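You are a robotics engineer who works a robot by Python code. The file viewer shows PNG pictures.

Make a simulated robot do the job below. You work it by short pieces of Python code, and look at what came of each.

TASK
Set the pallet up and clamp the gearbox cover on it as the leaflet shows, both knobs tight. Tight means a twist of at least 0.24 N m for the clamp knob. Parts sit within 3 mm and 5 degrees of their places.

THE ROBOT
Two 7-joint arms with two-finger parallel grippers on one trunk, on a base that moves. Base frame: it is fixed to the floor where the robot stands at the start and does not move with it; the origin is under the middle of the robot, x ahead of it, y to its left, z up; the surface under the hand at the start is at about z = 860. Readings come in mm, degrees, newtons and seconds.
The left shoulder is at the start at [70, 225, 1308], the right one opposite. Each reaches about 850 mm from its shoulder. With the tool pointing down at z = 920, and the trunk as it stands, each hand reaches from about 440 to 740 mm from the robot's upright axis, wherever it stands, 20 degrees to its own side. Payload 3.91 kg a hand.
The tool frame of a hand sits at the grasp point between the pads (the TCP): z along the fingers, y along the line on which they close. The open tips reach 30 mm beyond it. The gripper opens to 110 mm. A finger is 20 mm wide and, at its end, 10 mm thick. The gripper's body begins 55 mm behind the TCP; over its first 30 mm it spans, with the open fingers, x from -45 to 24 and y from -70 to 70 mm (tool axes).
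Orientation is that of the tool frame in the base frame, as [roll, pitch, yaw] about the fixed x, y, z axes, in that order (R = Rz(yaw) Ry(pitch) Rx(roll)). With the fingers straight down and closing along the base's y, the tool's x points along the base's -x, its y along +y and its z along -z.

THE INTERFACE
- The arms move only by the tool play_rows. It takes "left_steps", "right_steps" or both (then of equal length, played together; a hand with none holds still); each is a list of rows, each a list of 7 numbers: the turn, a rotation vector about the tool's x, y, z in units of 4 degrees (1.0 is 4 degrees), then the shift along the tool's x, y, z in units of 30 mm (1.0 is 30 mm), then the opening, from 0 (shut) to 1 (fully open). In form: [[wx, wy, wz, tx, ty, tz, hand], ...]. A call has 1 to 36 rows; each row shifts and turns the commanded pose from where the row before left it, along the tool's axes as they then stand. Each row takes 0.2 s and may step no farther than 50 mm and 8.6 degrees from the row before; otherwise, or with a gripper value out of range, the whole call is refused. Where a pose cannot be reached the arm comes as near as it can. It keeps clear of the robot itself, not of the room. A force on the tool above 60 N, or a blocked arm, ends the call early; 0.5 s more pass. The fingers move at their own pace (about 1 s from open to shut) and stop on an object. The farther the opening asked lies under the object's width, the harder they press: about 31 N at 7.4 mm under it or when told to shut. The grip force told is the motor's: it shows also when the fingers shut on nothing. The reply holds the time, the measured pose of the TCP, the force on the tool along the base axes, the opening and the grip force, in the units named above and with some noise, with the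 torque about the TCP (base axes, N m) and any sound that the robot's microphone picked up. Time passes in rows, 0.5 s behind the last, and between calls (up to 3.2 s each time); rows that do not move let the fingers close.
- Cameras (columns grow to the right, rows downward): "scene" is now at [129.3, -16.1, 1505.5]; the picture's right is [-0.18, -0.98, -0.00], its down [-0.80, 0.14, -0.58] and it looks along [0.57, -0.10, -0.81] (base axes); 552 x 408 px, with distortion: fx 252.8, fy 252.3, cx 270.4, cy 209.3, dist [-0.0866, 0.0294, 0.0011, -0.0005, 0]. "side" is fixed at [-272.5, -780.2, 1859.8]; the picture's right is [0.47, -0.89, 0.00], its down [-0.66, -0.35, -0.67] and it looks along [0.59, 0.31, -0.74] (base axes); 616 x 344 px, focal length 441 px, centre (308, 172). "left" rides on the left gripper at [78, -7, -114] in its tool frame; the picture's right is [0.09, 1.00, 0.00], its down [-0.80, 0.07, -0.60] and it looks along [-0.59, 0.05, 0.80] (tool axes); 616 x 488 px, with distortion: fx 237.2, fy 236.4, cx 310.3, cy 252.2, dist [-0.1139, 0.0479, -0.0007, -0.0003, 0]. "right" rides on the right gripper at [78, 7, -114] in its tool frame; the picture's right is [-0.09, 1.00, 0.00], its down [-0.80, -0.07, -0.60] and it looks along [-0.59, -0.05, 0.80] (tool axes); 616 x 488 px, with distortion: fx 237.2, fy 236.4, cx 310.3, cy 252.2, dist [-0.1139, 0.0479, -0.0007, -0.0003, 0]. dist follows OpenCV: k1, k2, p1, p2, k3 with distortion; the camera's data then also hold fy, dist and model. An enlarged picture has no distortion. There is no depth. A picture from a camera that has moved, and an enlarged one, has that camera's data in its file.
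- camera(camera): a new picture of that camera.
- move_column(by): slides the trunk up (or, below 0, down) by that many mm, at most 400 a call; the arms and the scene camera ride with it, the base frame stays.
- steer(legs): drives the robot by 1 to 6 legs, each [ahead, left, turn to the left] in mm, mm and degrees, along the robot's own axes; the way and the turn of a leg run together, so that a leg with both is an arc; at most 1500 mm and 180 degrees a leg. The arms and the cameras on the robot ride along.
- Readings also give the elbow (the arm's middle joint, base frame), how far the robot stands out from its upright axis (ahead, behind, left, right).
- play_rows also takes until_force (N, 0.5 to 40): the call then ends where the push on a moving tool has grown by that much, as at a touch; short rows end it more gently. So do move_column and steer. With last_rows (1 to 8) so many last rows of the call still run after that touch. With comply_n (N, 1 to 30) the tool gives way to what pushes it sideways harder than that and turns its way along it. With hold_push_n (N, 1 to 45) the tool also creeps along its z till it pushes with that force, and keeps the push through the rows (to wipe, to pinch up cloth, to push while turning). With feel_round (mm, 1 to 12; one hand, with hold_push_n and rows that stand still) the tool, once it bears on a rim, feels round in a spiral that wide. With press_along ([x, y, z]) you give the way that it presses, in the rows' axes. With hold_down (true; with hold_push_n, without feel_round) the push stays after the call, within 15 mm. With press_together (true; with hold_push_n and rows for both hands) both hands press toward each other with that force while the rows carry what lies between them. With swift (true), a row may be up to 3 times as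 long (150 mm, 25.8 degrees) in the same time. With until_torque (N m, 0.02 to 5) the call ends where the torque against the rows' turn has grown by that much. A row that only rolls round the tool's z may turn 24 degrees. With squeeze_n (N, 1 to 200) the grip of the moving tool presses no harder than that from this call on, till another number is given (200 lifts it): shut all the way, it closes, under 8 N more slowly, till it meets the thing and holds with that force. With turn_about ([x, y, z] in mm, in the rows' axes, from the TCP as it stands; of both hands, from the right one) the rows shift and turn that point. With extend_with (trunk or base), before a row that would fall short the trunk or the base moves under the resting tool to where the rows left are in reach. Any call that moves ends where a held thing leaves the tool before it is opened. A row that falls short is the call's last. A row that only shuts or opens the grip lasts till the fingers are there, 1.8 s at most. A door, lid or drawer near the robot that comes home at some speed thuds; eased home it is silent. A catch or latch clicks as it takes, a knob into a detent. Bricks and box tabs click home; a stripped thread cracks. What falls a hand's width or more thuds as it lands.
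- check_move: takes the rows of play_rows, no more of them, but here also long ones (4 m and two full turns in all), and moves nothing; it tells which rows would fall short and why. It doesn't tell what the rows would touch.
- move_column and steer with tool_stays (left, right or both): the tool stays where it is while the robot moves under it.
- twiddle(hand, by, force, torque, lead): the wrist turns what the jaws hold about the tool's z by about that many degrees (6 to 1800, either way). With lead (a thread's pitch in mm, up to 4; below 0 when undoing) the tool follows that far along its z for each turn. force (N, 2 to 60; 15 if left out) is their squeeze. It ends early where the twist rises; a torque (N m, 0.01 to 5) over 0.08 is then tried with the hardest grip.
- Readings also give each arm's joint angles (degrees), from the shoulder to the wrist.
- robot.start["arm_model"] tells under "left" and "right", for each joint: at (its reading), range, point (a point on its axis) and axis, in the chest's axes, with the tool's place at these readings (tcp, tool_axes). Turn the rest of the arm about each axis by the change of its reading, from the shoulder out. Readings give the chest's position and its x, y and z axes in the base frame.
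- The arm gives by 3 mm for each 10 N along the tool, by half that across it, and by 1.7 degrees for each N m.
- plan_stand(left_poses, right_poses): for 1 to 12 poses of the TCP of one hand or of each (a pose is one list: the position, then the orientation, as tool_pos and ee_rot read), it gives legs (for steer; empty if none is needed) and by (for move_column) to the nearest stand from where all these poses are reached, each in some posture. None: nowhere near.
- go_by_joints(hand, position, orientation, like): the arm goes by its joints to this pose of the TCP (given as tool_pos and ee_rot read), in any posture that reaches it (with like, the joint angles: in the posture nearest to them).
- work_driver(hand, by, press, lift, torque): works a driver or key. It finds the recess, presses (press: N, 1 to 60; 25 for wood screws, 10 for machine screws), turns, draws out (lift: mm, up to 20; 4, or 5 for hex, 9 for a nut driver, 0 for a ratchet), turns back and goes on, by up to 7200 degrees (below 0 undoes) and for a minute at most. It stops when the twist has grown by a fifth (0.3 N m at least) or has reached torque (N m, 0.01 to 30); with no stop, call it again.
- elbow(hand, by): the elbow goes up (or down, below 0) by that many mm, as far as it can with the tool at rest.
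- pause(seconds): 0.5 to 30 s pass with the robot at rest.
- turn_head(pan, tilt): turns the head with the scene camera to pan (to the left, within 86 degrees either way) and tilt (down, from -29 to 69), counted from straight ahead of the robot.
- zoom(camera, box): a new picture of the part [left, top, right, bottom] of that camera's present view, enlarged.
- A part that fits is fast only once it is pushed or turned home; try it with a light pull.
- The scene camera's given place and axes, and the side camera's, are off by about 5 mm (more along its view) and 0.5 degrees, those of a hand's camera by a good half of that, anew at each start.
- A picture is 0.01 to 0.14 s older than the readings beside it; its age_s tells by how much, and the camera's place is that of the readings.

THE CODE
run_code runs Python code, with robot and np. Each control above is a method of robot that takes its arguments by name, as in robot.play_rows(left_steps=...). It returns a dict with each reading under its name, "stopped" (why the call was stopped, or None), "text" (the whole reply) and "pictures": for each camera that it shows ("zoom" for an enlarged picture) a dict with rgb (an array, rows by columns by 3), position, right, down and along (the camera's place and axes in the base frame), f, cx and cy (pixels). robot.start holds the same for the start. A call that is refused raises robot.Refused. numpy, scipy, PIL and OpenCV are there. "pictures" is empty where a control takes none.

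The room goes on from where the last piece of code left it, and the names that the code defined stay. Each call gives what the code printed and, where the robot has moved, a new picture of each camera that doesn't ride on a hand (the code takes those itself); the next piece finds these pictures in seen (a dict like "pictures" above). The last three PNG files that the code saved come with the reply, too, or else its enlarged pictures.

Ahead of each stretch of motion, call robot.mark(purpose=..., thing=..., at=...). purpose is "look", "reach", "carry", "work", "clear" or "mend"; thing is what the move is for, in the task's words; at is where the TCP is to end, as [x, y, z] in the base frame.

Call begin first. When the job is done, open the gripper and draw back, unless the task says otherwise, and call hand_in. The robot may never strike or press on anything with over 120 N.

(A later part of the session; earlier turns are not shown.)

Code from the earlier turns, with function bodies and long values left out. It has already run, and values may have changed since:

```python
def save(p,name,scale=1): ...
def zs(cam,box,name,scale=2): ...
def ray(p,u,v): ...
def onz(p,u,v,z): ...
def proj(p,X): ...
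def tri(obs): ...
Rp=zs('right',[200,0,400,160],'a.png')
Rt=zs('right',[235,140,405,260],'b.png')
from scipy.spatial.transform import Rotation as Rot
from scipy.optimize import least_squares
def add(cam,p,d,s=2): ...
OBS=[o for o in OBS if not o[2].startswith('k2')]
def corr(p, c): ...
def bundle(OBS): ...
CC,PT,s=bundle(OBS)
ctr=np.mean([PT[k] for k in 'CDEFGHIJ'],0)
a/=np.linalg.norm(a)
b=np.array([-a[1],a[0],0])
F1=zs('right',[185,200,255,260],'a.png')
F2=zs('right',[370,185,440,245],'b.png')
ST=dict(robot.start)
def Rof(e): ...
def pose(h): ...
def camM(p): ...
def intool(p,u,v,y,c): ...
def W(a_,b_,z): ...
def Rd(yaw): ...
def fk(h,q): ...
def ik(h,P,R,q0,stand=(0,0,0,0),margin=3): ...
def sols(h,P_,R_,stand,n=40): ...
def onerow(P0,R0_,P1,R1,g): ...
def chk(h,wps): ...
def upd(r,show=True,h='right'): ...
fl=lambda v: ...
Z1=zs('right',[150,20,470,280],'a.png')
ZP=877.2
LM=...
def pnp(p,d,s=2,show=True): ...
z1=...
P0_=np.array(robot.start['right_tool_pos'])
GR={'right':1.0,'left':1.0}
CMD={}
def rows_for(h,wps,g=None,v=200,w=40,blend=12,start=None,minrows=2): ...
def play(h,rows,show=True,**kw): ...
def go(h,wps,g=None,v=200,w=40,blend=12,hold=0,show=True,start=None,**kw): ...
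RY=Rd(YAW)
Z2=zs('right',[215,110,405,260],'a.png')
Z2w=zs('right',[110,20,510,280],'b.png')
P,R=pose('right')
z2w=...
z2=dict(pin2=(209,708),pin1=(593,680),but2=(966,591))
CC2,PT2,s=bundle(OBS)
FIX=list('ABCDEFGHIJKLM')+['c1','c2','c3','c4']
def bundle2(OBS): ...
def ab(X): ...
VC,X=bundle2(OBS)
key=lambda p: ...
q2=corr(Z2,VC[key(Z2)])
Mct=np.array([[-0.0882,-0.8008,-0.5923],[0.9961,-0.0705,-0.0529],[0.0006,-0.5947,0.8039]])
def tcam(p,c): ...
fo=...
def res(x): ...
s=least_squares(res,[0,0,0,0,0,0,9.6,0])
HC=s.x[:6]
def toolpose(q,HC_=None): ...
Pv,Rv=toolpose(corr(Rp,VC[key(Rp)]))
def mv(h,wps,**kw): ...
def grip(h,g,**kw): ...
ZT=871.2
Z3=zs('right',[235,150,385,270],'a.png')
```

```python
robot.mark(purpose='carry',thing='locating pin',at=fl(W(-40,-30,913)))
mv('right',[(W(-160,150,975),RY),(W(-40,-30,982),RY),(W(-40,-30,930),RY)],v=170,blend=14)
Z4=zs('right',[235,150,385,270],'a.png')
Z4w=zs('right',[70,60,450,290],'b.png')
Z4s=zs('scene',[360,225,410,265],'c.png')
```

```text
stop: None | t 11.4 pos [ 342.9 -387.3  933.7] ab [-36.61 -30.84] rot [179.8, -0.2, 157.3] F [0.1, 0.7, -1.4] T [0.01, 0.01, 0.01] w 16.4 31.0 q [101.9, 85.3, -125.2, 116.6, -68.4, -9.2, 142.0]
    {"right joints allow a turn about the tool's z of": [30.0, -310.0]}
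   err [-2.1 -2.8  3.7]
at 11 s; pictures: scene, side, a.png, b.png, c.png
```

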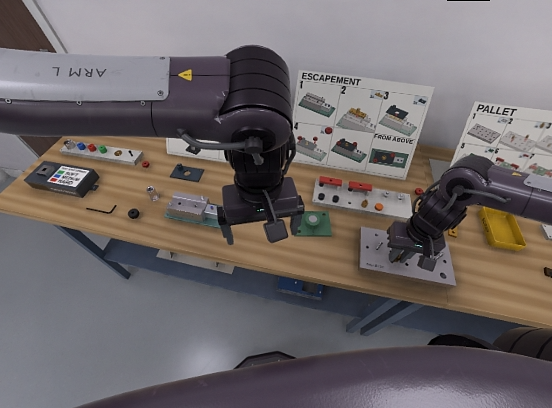

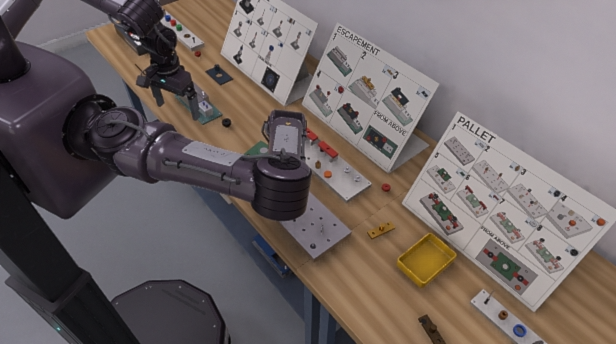

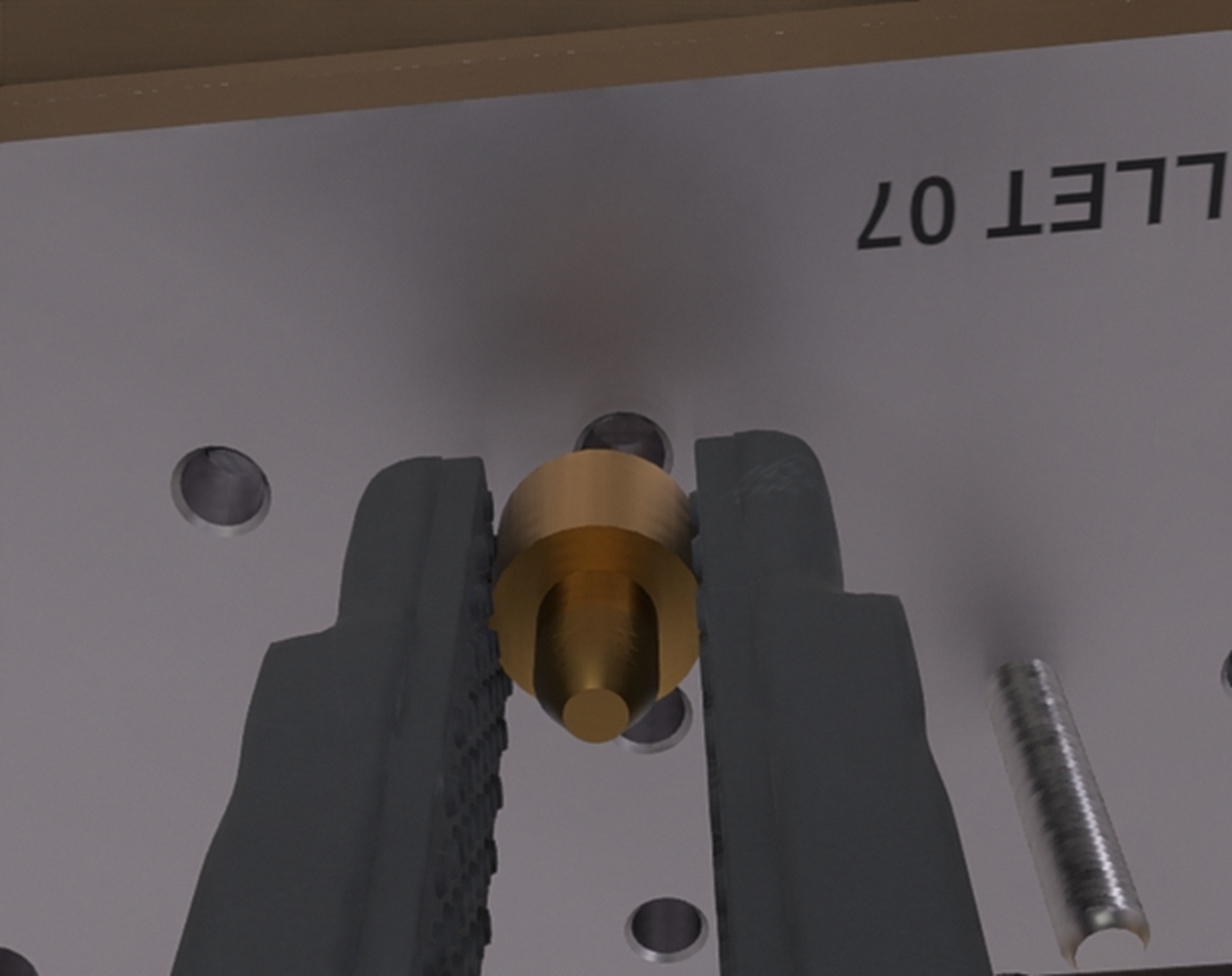

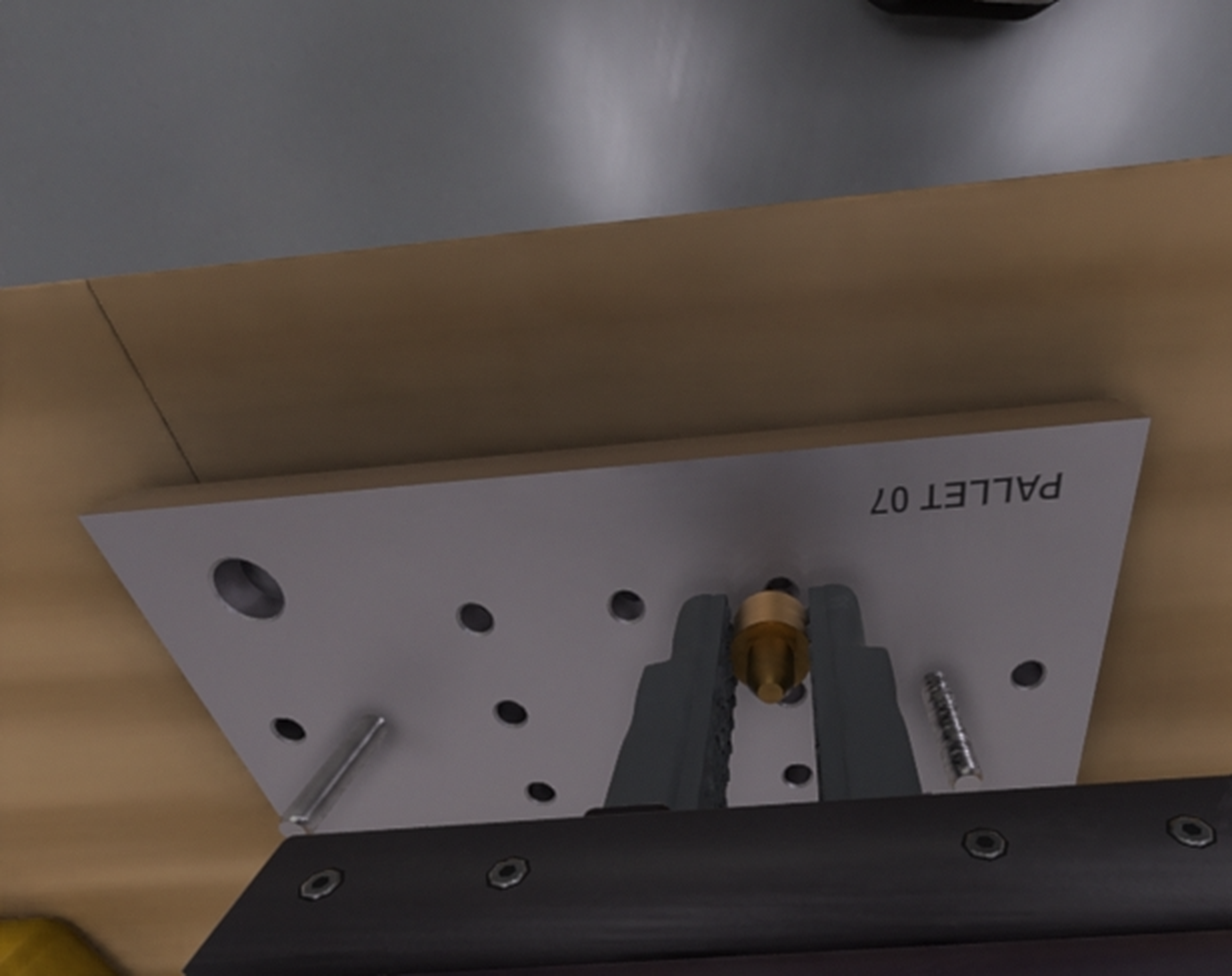

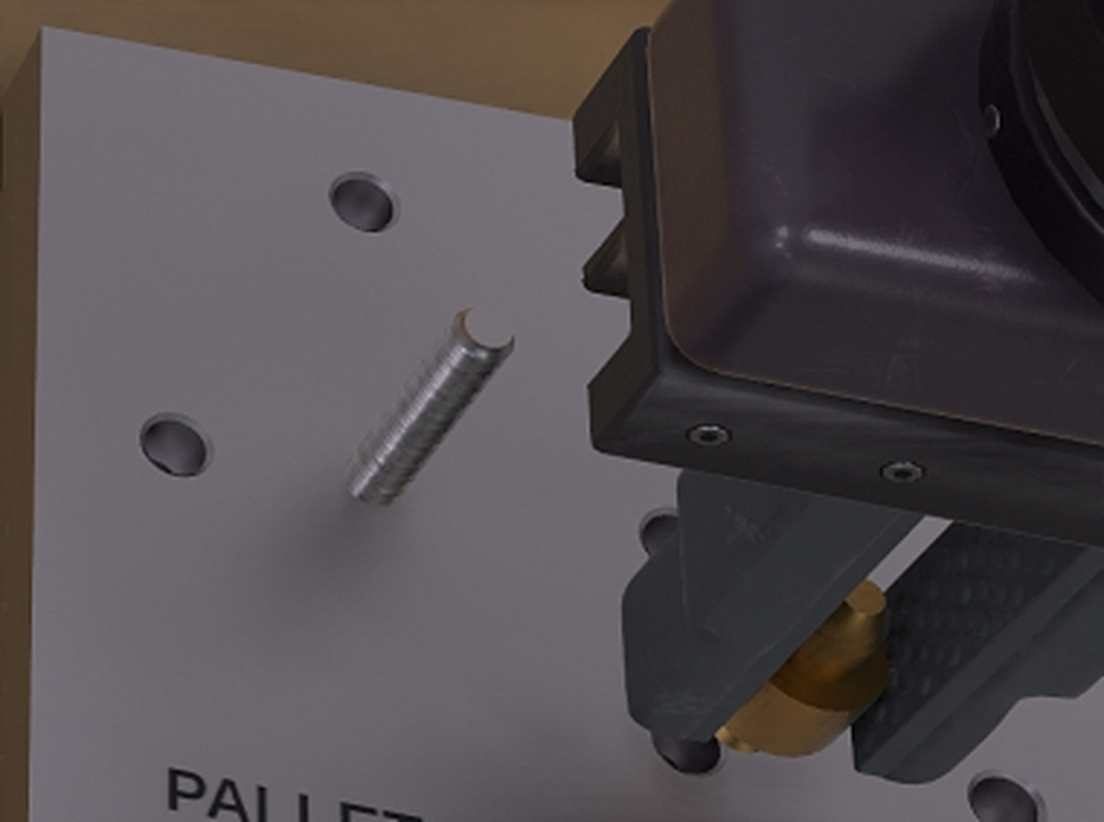

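```python
def loc(sets,h='right',setcmd=True,HC_=None):
    def res(c):
        return np.concatenate([(proj(corr(p,c),np.array([LM[k] for k in d]))-np.array(list(d.values()))/2).ravel()/0.4 for p,d in sets]+[c/[.25,.25,.25,4,4,4]])
    so=least_squares(res,np.zeros(6),loss='soft_l1')
    ks=[k for p,d in sets for k in d]
    print('corr',so.x,{k:v for k,v in zip(ks,(so.fun[:-6].reshape(-1,2)*.4).round(1).tolist())})
    Pv,Rv=toolpose(corr(sets[0][0],so.x),HC_)
    print('tcp',ab(Pv),'tip',ab(Pv+Rv[:,2]*30),Rot.from_matrix(Rv).as_euler('xyz',degrees=True))
    if setcmd: CMD[h]=(Pv,Rv)
    return so.x
def held(p,u,v,z,HC_=None):
    o,d=ray(tcam(p,HC if HC_ is None else HC_),u/2,v/2); return o+d*(z-o[2])/d[2]
c=loc([(Z4,dict(G=(221,491),C=(666,930))),(Z4w,dict(c3=(80,516),c4=(1150,418),M=(247,589),J=(475,618),G=(626,607),I=(511,713),H=(541,792),L=(288,729),B=(1028,675),C=(797,775)))])
print(held(Z4,595,715,32-28),held(Z4,596,617,32-12))
print(onz(corr(Z4,c),171/2,488/2,ZP)-onz(corr(Z4,c),272/2,494/2,ZP))
loc([(Z3,dict(pin1=(595,715),pin2=(28,758),but2=(1145,571)))],setcmd=False)
```

```text
corr [-0.15 -0.17 -0.07  1.96  0.54 -0.1 ] {'G': [0.2, -0.2], 'C': [0.1, 0.1], 'c3': [-0.4, -0.7], 'c4': [-0.0, -0.1], 'M': [0.5, 0.3], 'J': [0.3, 0.4], 'I': [-0.1, 0.1], 'H': [-0.3, 0.3], 'L': [0.5, 0.2], 'B': [-0.0, 0.1]}
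tcp [-37.93 -32.17 929.97] tip [-38.   -32.26 899.97] [179.87  -0.16 157.09]
[-0.54 -0.04  4.  ] [-1.12 -0.18 20.  ]
[-5.24 -8.48  0.  ]
corr [ 0.03 -0.73  0.13  3.49  0.37 -1.05] {'pin1': [0.5, 0.3], 'pin2': [-0.2, -0.2], 'but2': [-0.2, -0.1]}
tcp [-160.11  149.01  903.98] tip [-159.95  148.84  873.98] [-179.7    -0.32  156.55]
at 11 s; pictures: none, as the robot has not moved
```

```python
r=mv('right',[(W(-40,-30.6,924),RY),(W(-40,-30.6,907.5),RY)],v=22,blend=0,until_force=8)
print(r['text'][:300])
Z5=zs('right',[235,150,385,270],'a.png')
Z5s=zs('scene',[370,235,410,270],'c.png')
```

```text
stop: stopped in row 6 (right hand): the force on the tool changed by as much as was asked; the commanded pose now lies on the row's line, as far along as the tool got | t 13.1 pos [ 345.3 -384.4  921.4] ab [-40.21 -29.77] rot [180.0, -0.6, 157.2] F [-2.4, -0.1, -1.5] T [0.0, 0.12, -0.02] w 16.4 31.0 q [99.1, 83.6, -124.3, 115.1, -66.6, -9.2, 142.1]
    {"right joints allow a turn about the tool's z of": [30.0, -310.0], 'stopped in row 6 (right hand)': "the force on the tool changed by as much as was asked; the commanded pose now lies on the row's line, as far along as the tool got"}
   err [ 0.85 -0.13 13.9 ]
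time_s: 13.1
left_tool_pos: [372.4, -44.2, 1112.7]
left_ee_rot: [179.9, -0.1, -179.9]
left_ft_force: [0.4, -0.1, 0.6]
left_ft_torque: [0.0, 0.03, -0.02]
left_width: 110.2
left_finger_force: 0.1
left_joint angles: [112.0, 7.4, -97.6, 105.5, -79.6, 19.7, -171.6]
left_elbow: [347.7, 243.4, 1416.0]
righ
at 13 s; pictures: scene, side, a.png, c.png
```

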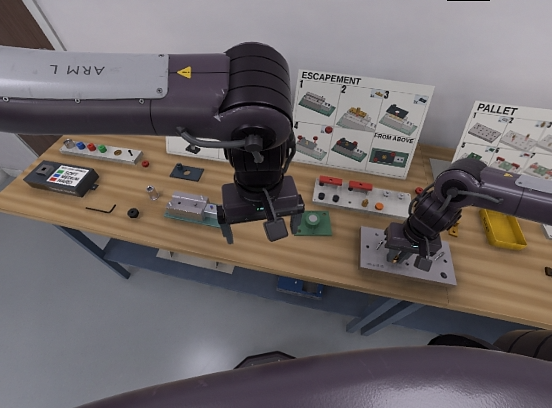

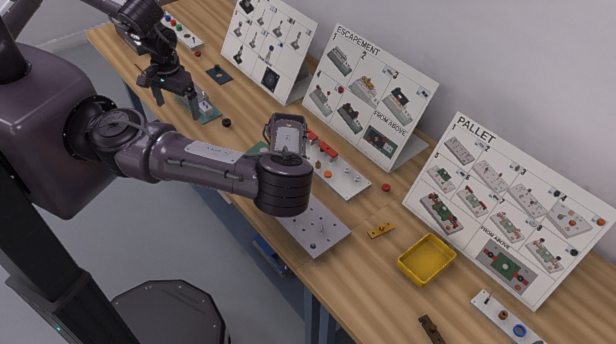

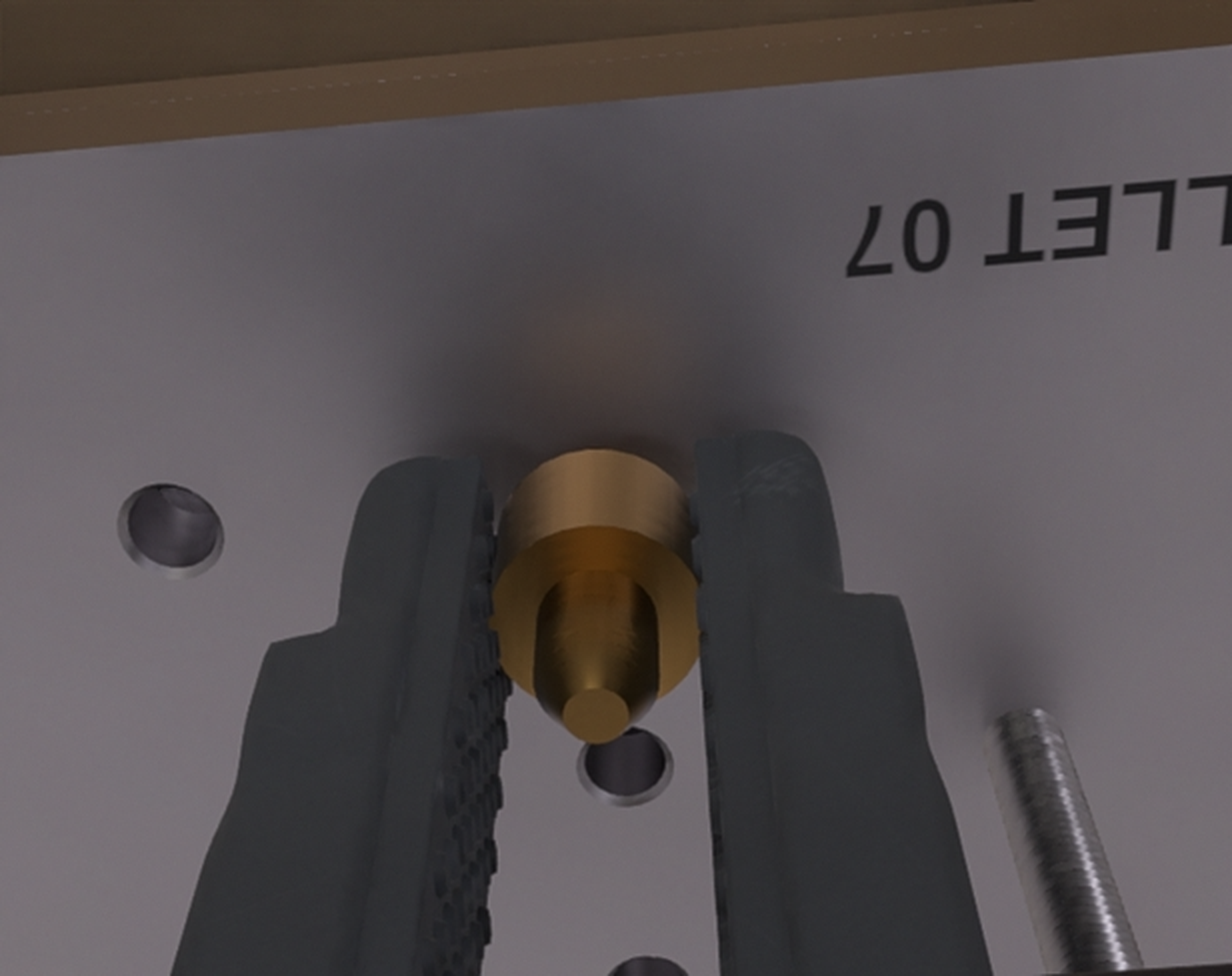

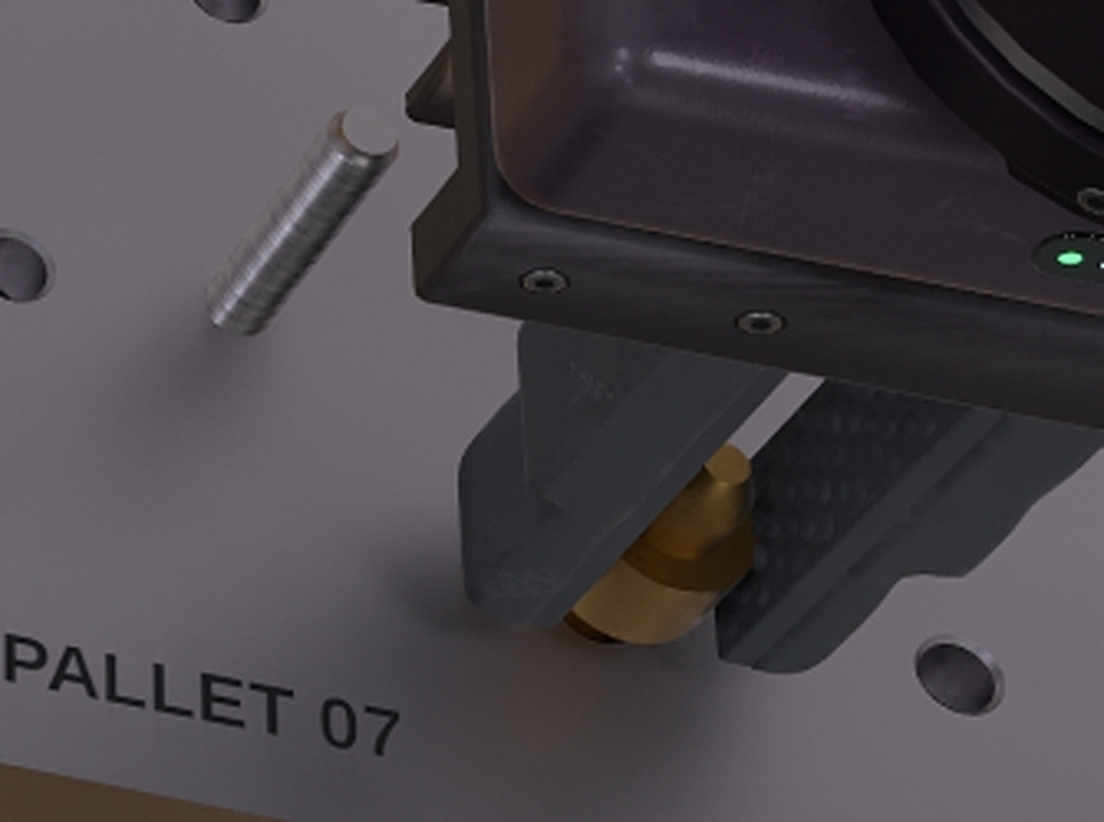

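```python
Z5w=zs('right',[70,140,450,290],'b.png')
c=loc([(Z5,dict(G=(171,531),D=(625,766)))],setcmd=False)
print(ST['chest position'],ST['chest axes'])
```

```text
corr [-0.01  0.03 -0.01  2.48  0.81  0.04] {'G': [-0.0, 0.0], 'D': [0.0, -0.0]}
tcp [-40.08 -29.79 917.54] tip [-40.14 -30.06 887.54] [179.89  -0.51 157.07]
[3.2, -2.8, 1305.7] [[1.0, -0.0001, -0.003], [0.0001, 1.0, 0.0021], [0.003, -0.0021, 1.0]]
at 13 s; pictures: b.png
```

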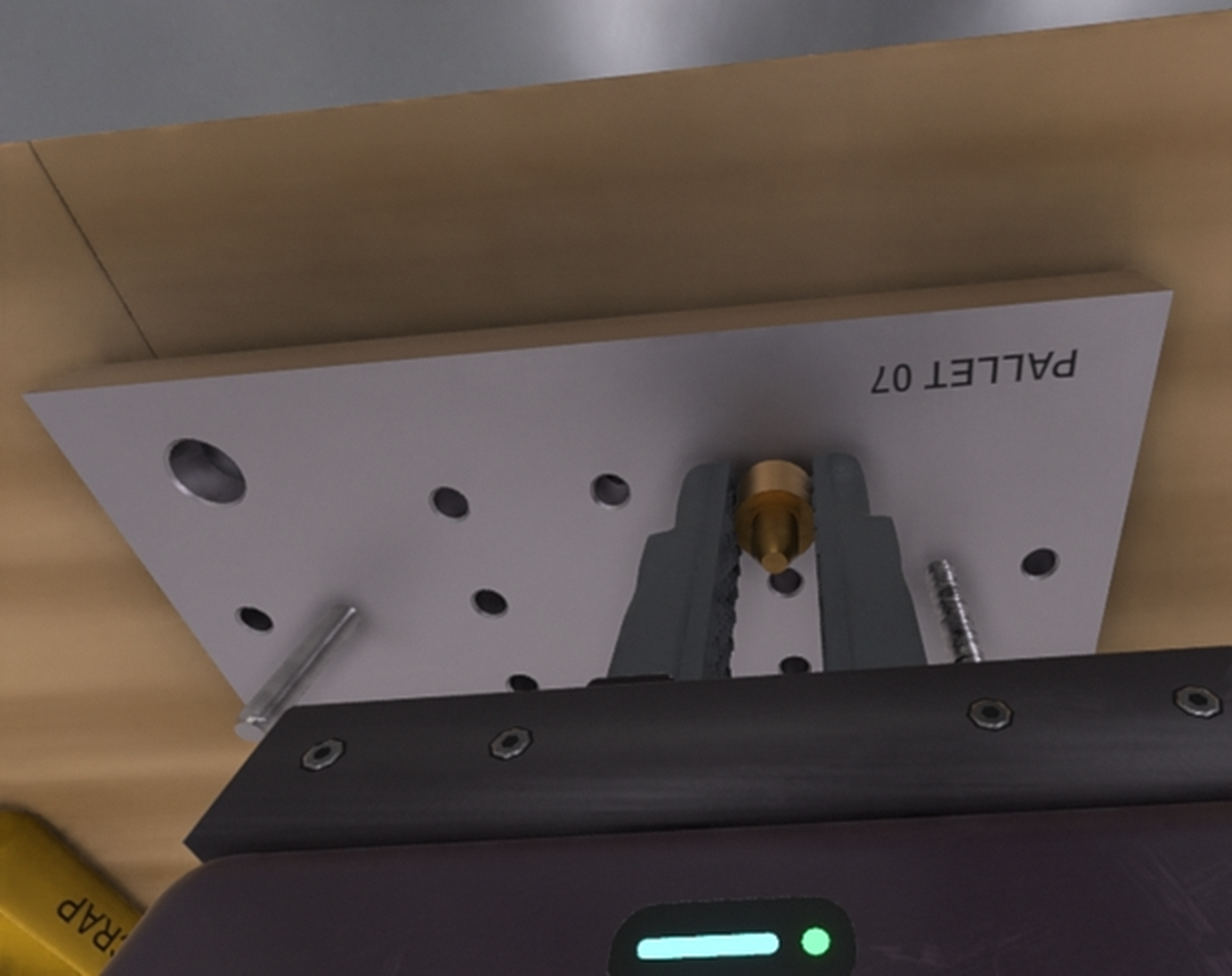

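```python
def step(h,d,n=1,rot=(0,0,0),g=None):
    gg=GR[h] if g is None else g/110
    return [[*(np.array(rot)/4/n).tolist(),*(np.array(d)/30/n).tolist(),gg]]*n
still=lambda h,n:step(h,(0,0,0),n)
r=play('right',step('right',(0.8,0,1),1)+step('right',(0,0,10),4)+still('right',2),until_force=18)
Z6=zs('right',[235,150,385,270],'a.png')
Z6s=zs('scene',[370,235,410,270],'c.png')
```

```text
stop: None | t 14.6 pos [ 345.6 -384.9  912.5] ab [-39.87 -29.3 ] rot [-180.0, -0.1, 157.1] F [-2.8, -2.5, 3.9] T [-0.08, 0.1, -0.01] w 16.4 31.2 q [97.7, 82.9, -124.7, 114.5, -64.7, -10.0, 141.9]
    {'left_mean force': [-0.15, 0.43, -0.22], 'right_mean force': [-3.48, -2.84, 2.55], "right joints allow a turn about the tool's z of": [30.0, -310.0]}
at 15 s; pictures: scene, side, a.png, c.png
```

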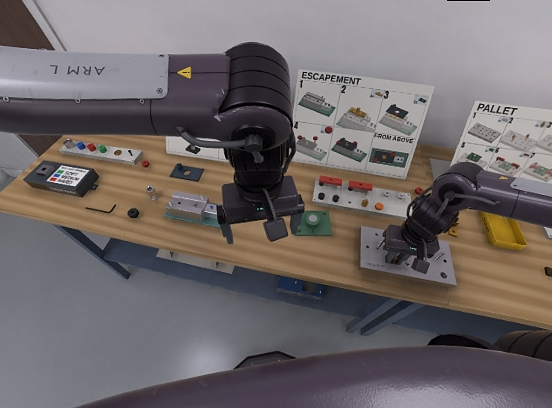

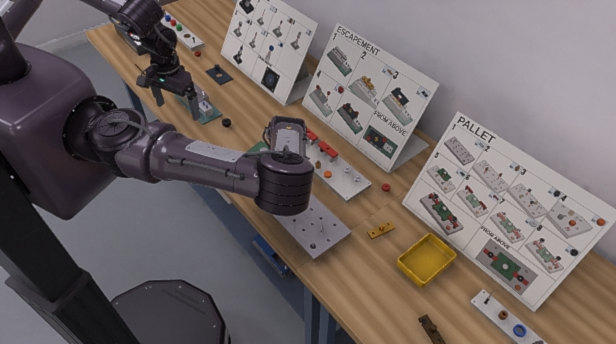

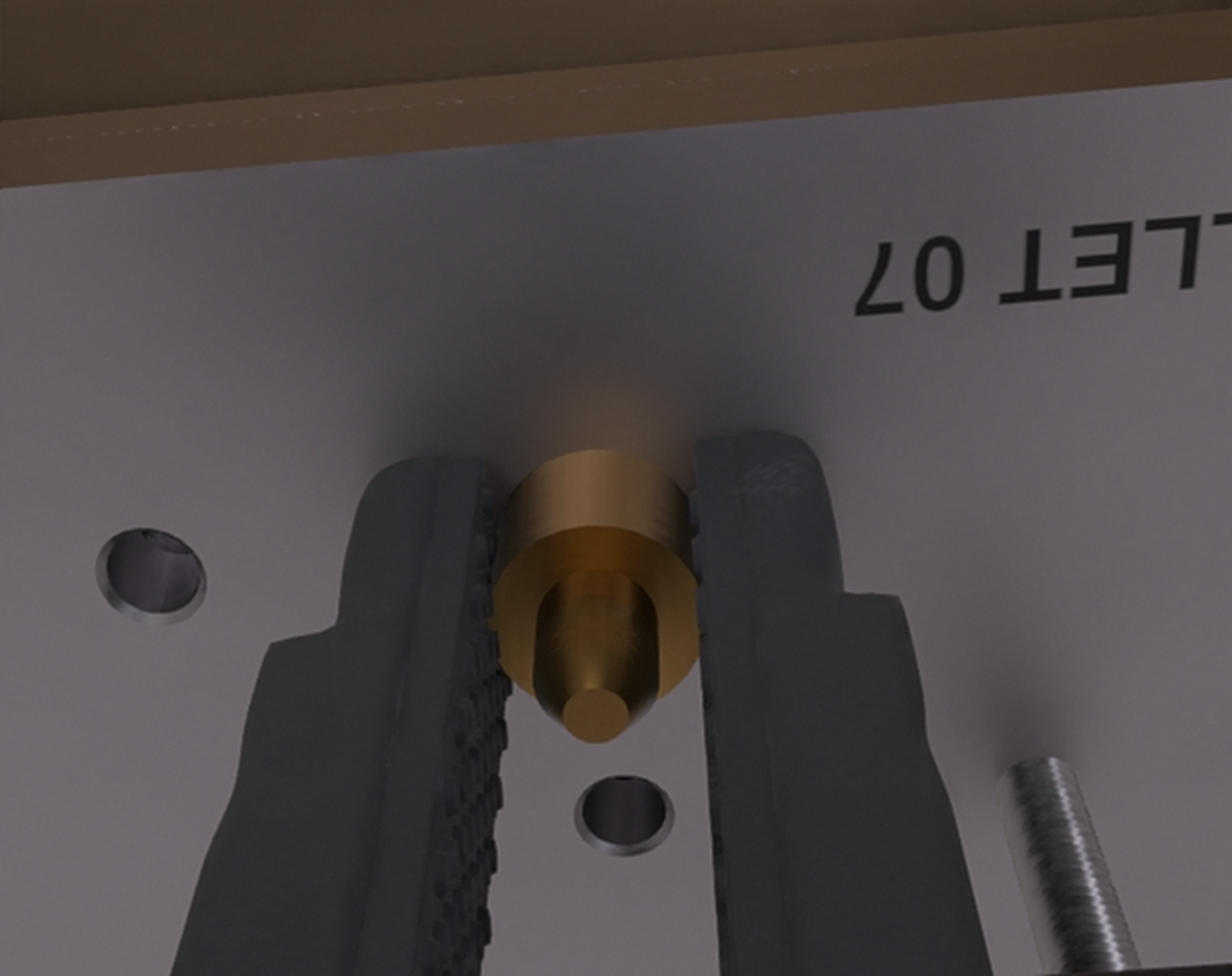

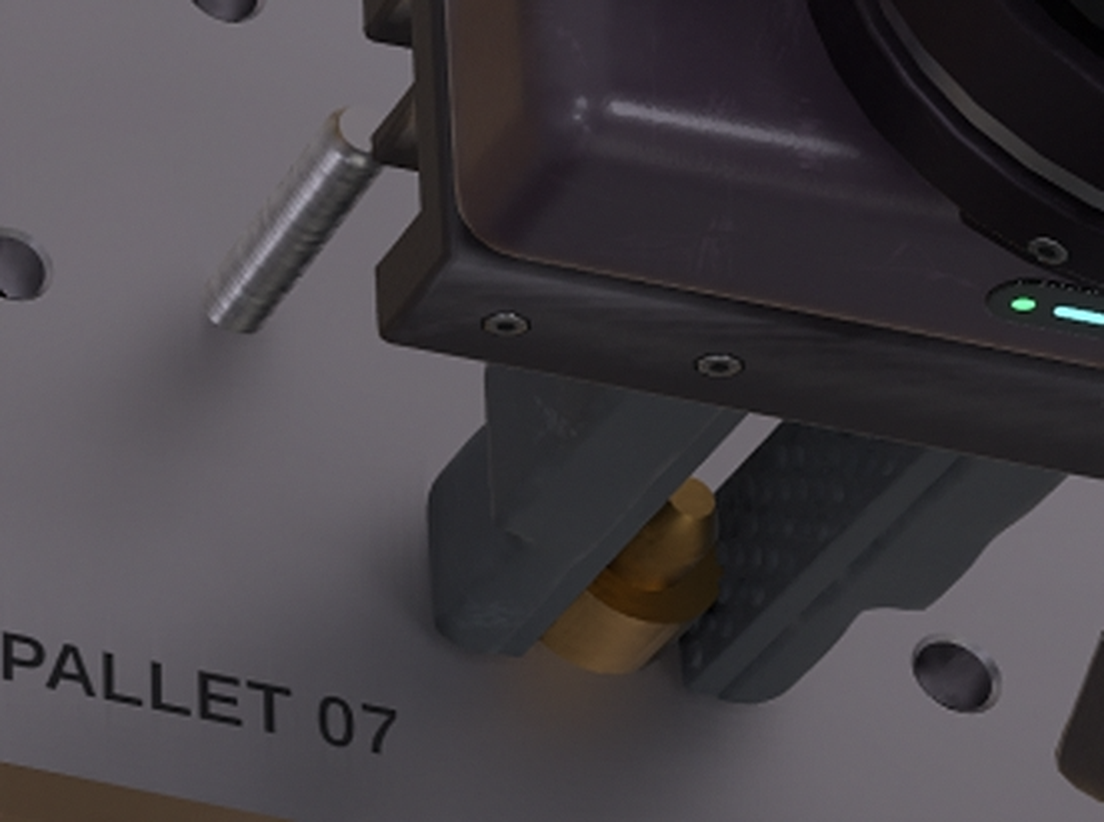

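```python
c=loc([(Z6,dict(G=(151,577),D=(624,816)))],setcmd=False)
robot.mark(purpose='work',thing='locating pin',at=fl(W(-40,-30,912.5)))
r=play('right',step('right',(0.4,-0.6,3),1)+still('right',1))
Z7=zs('right',[235,150,385,270],'a.png')
print(Z6['position'],Z7['position'])
```

```text
corr [-0.01  0.01  0.04  1.03 -0.01  0.64] {'G': [0.0, -0.0], 'D': [-0.0, 0.0]}
tcp [-40.26 -30.07 908.89] tip [-40.3  -30.22 878.89] [179.92  -0.29 157.03]
stop: None | t 15.1 pos [ 345.6 -384.8  912.5] ab [-39.96 -29.33] rot [179.9, 0.0, 157.2] F [-2.3, -3.6, 11.9] T [-0.1, 0.12, -0.07] w 16.4 31.5 q [97.6, 82.9, -124.7, 114.3, -64.5, -10.0, 141.7]
    {"right joints allow a turn about the tool's z of": [30.0, -310.0]}
[ 277.1 -347.3 1026.5] [ 276.1 -348.4 1025.9]
at 15 s; pictures: scene, side, a.png
```

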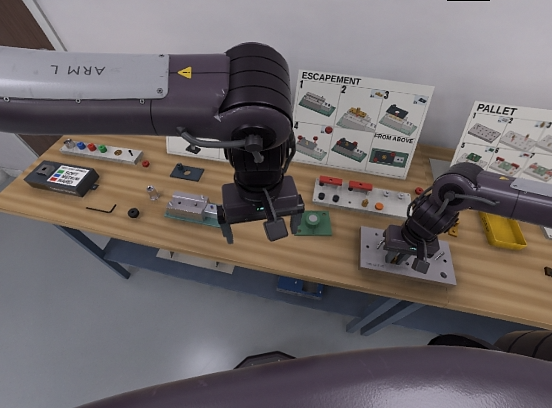

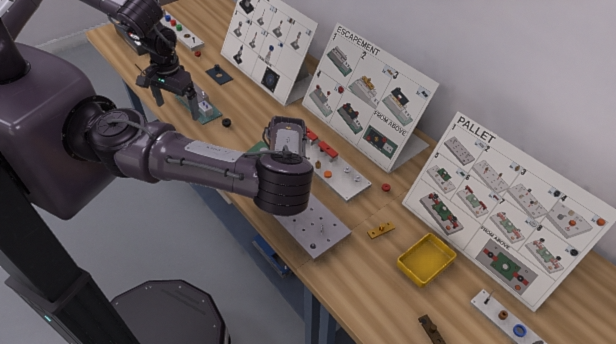

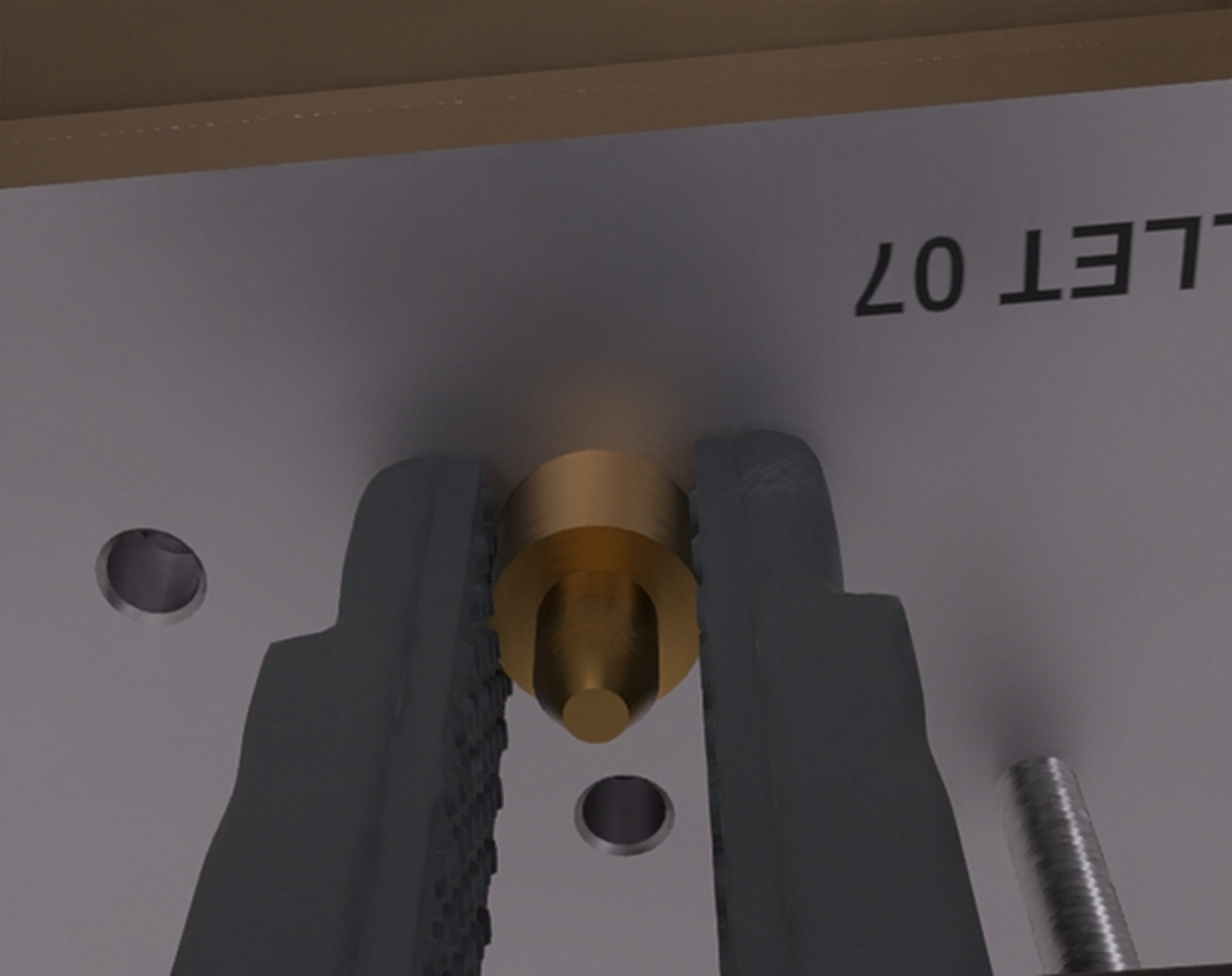

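```python
OFF={'right':np.array([0.4,-0.3,3.7])}
CM={'right':np.array([-0.15,-0.05,0,1.7,0.2,-0.2])}
def est(h='right',setcmd=True):
    p=robot.camera(camera=h)['pictures'][h]
    P1,R1=toolpose(corr(p,CM[h])); P2,R2=pose(h); P2=P2-OFF[h]
    Pm=(P1+P2)/2; Rm=Rot.from_matrix([R1,R2,CMD[h][1],CMD[h][1]]).mean().as_matrix()
    print('est cam',ab(P1),'read',ab(P2),'cmd',ab(CMD[h][0]),Rot.from_matrix(Rm).as_euler('xyz',degrees=True))
    if setcmd: CMD[h]=(Pm,Rm)
def release(h,back,g,thing,to):
    robot.mark(purpose='clear',thing=thing,at=fl(to))
    play(h,step(h,(0,0,-back),1,g=g)+step(h,(0,0,0),1,g=g))
    CMD[h]=(pose(h)[0]-OFF[h],CMD[h][1])
release('right',4,34,'locating pin',W(-40,-30,913))
robot.mark(purpose='reach',thing='second locating pin',at=fl(W(-115,150,907)))
mv('right',[(W(-40,-30,972),RY),(W(-115,150,968),RY),(W(-115,150,936),RY)],v=180,blend=14)
est()
Z=zs('right',[165,120,455,270],'a.png',1)
```

```text
stop: None | t 16.7 pos [ 346.  -384.8  912.3] ab [-40.12 -28.97] rot [179.9, -0.1, 157.2] F [-0.5, 0.1, 0.4] T [-0.02, 0.0, 0.01] w 33.5 0.2 q [97.6, 83.1, -124.6, 114.5, -64.6, -10.0, 141.7]
    {"right joints allow a turn about the tool's z of": [30.0, -310.0]}
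stop: None | t 19.1 pos [ 541.  -388.   938.2] ab [-113.27  151.82] rot [179.9, -0.1, 157.2] F [-0.4, 0.3, -0.2] T [-0.01, -0.01, 0.02] w 33.5 0.2 q [92.6, 50.6, -115.6, 72.3, -67.7, 8.6, 135.9]
    {"right joints allow a turn about the tool's z of": [40.0, -320.0]}
   err [ 1.  -2.3  2.2]
est cam [-114.45  150.19  935.25] read [-113.39  151.33  934.5 ] cmd [-115.  150.  936.] [179.92  -0.06 157.09]
at 19 s; pictures: scene, side, a.png
```

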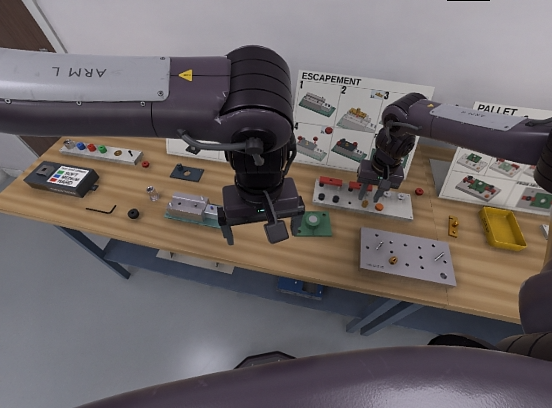

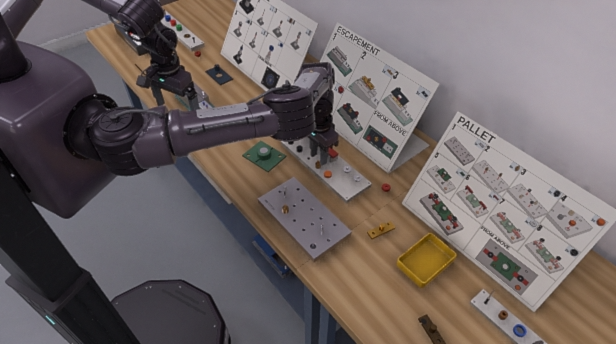

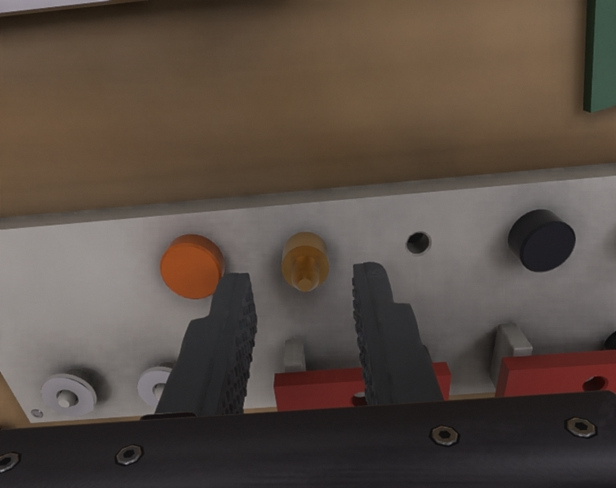

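```python
for k,x in dict(t1=-250,t2=-205,t3=-160,t4=-115,t5=-70).items(): LM[k]=W(x,150,ZT)
loc([(Z,{k:(2*u,2*v) for k,(u,v) in dict(t3=(418.5,243),pin2=(304.5,285.5),but2=(546.5,246.5),plug=(190,271),tfr=(37,413),w2=(63,401)).items()})])
mv('right',[(W(-115,150,ZT+32),RY)],v=60)
grip('right',0)
robot.mark(purpose='carry',thing='second locating pin',at=fl(W(40,30,913)))
mv('right',[(W(-115,150,948),RY),(W(40,30,950),RY),(W(40,30,926),RY)],v=160,blend=9)
est()
Zw=zs('right',[165,120,500,290],'a.png')
```

```text
corr [-0.52 -0.04 -0.03  1.74 -0.76  0.4 ] {'t3': [-1.0, 0.4], 'pin2': [-0.1, -0.9], 'but2': [0.4, -0.1], 'plug': [0.2, 0.2], 'tfr': [-0.8, 0.1], 'w2': [0.6, -0.1]}
tcp [-114.48  150.52  934.7 ] tip [-114.57  150.63  904.7 ] [179.84   0.21 157.12]
stop: None | t 20.4 pos [ 540.2 -386.5  908.1] ab [-114.34  150.5 ] rot [179.9, -0.1, 157.2] F [-0.1, 0.5, -0.1] T [0.0, 0.0, -0.01] w 33.5 0.1 q [88.4, 49.2, -115.5, 69.7, -64.2, 8.0, 135.4]
    {"right joints allow a turn about the tool's z of": [40.0, -320.0]}
   err [ 0.2 -0.8  4.9]
stop: None | t 22.1 pos [ 541.2 -386.3  907.5] ab [-114.92  151.34] rot [-179.6, -0.1, 157.2] F [0.1, -0.4, 0.4] T [-0.02, 0.01, 0.01] w 16.5 30.8 q [88.5, 48.7, -115.6, 69.4, -64.6, 7.8, 135.6]
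    {'left_mean force': [-0.07, -0.14, -0.12], 'right_mean force': [0.04, 0.09, 0.38], "right joints allow a turn about the tool's z of": [40.0, -320.0]}
stop: None | t 24.6 pos [ 369.1 -480.9  931.5] ab [39.35 29.81] rot [-179.6, -0.1, 157.2] F [0.1, -0.2, -0.2] T [-0.04, 0.02, 0.01] w 16.5 30.9 q [95.6, 87.0, -116.8, 99.9, -69.1, -3.7, 125.0]
    {"right joints allow a turn about the tool's z of": [40.0, -290.0]}
   err [0.08 0.68 5.5 ]
est cam [ 38.12  28.96 928.36] read [ 39.23  29.32 927.8 ] cmd [ 40.  30. 926.] [-179.82    0.    157.11]
at 25 s; pictures: scene, side, a.png
```

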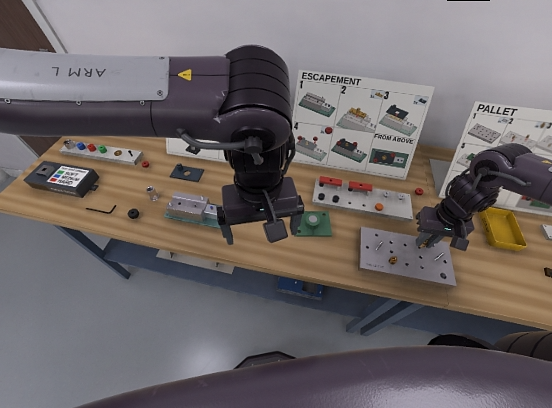

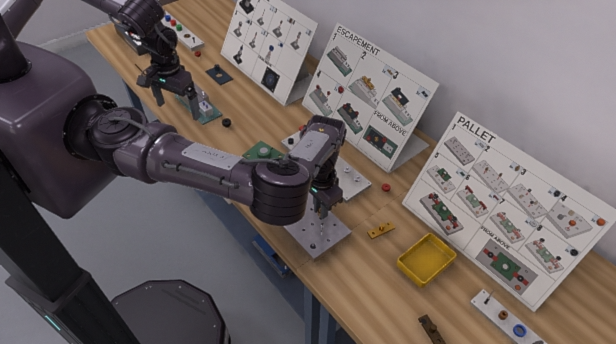

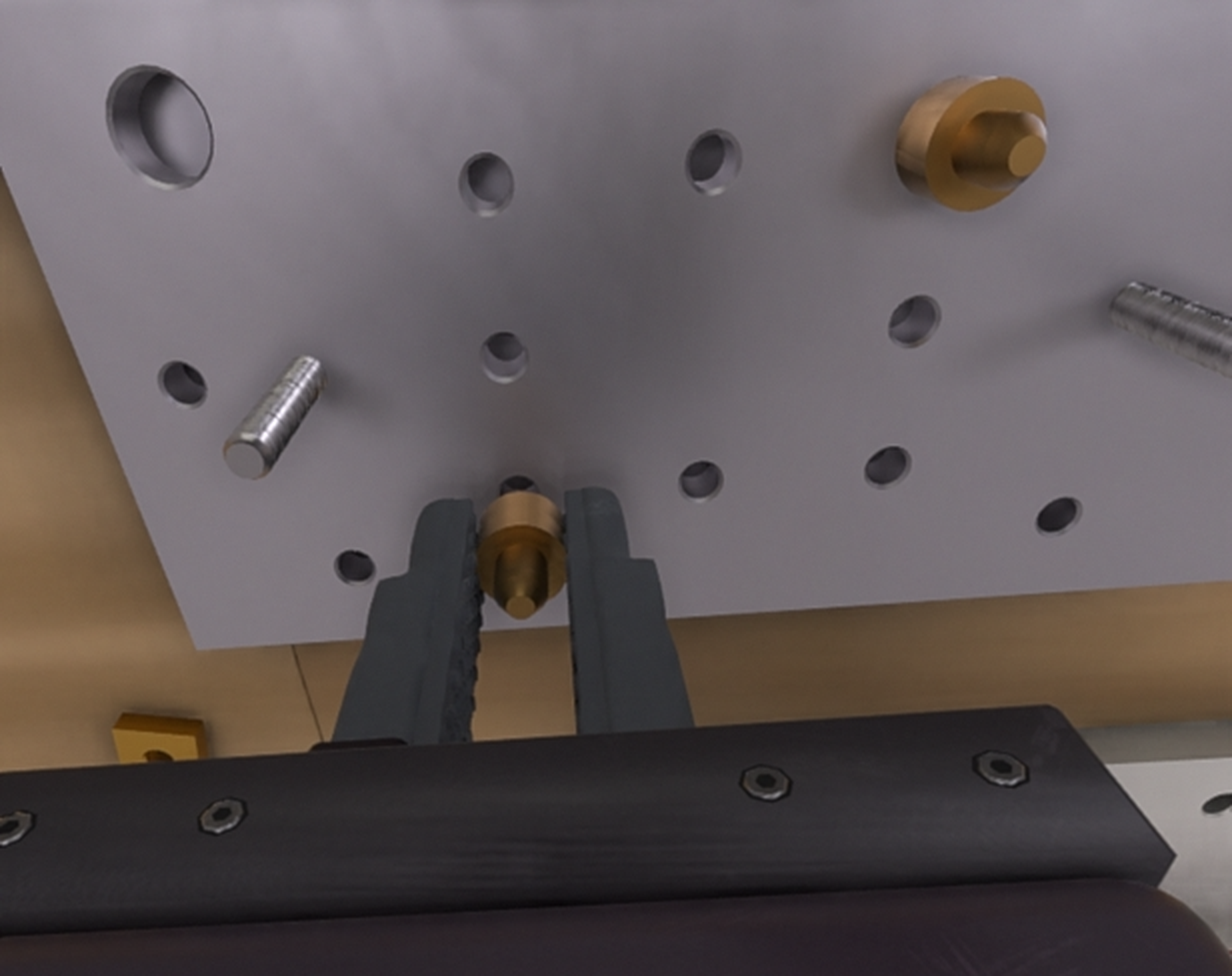

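```python
c=loc([(Zw,dict(M=(160,128),J=(486,184),G=(713,162),I=(505,357),D=(914,321),L=(183,384),F=(701,481),C=(887,467),A=(1059,516),K=(355,567),c2=(197,650)))])
hp=held(Zw,520.5,606,4.3); print(hp, ab(onz(corr(Zw,c),1025/2,157/2,ZP+28)), ab(onz(corr(Zw,c),244/2,459/2,920.4)))
def insert(x,y,zseat,hp=(0,0),R_=None,over=3.5,uf=14,h='right',v=22,first=6):
    R_=RY if R_ is None else R_
    off=-(R_@np.array([hp[0],hp[1],0]))
    z0=CMD[h][0][2]
    r=mv(h,[(W(x,y,z0-first)+off,R_),(W(x,y,zseat-over)+off,R_)],v=v,blend=0,until_force=uf,hold=1)
    print('above seat',pose(h)[0][2]-OFF[h][2]-zseat); return r
r=insert(40,30,ZP+32,hp=(hp[0]+.2,0))
Z=zs('right',[235,150,385,270],'a.png',1)
```

```text
corr [ 0.04 -0.12  0.04  1.42  1.12  0.82] {'M': [0.2, 0.4], 'J': [0.2, -0.0], 'G': [0.2, -0.2], 'I': [-0.4, -0.2], 'D': [0.1, -0.0], 'L': [-0.2, 0.2], 'F': [-0.1, 0.1], 'C': [0.3, -0.1], 'A': [-0.3, -0.0], 'K': [0.0, 0.1], 'c2': [-0.2, -0.5]}
tcp [ 38.66  29.89 927.84] tip [ 38.82  29.84 897.84] [-179.68   -0.08  157.1 ]
[ 0.32 -0.04  4.3 ] [-40.04 -29.57 905.2 ] [ 80.45   0.23 920.4 ]
stop: None | t 26.3 pos [ 369.3 -483.1  914.8] ab [41.29 30.85] rot [179.8, -0.2, 157.2] F [-0.5, 2.0, 10.9] T [-0.04, 0.04, -0.04] w 16.5 31.1 q [92.8, 85.4, -118.0, 97.3, -64.9, -2.7, 124.0]
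    {"right joints allow a turn about the tool's z of": [40.0, -290.0]}
   err [-0.2  -1.32  9.1 ]
above seat 1.8999999999998636
at 26 s; pictures: scene, side, a.png
```

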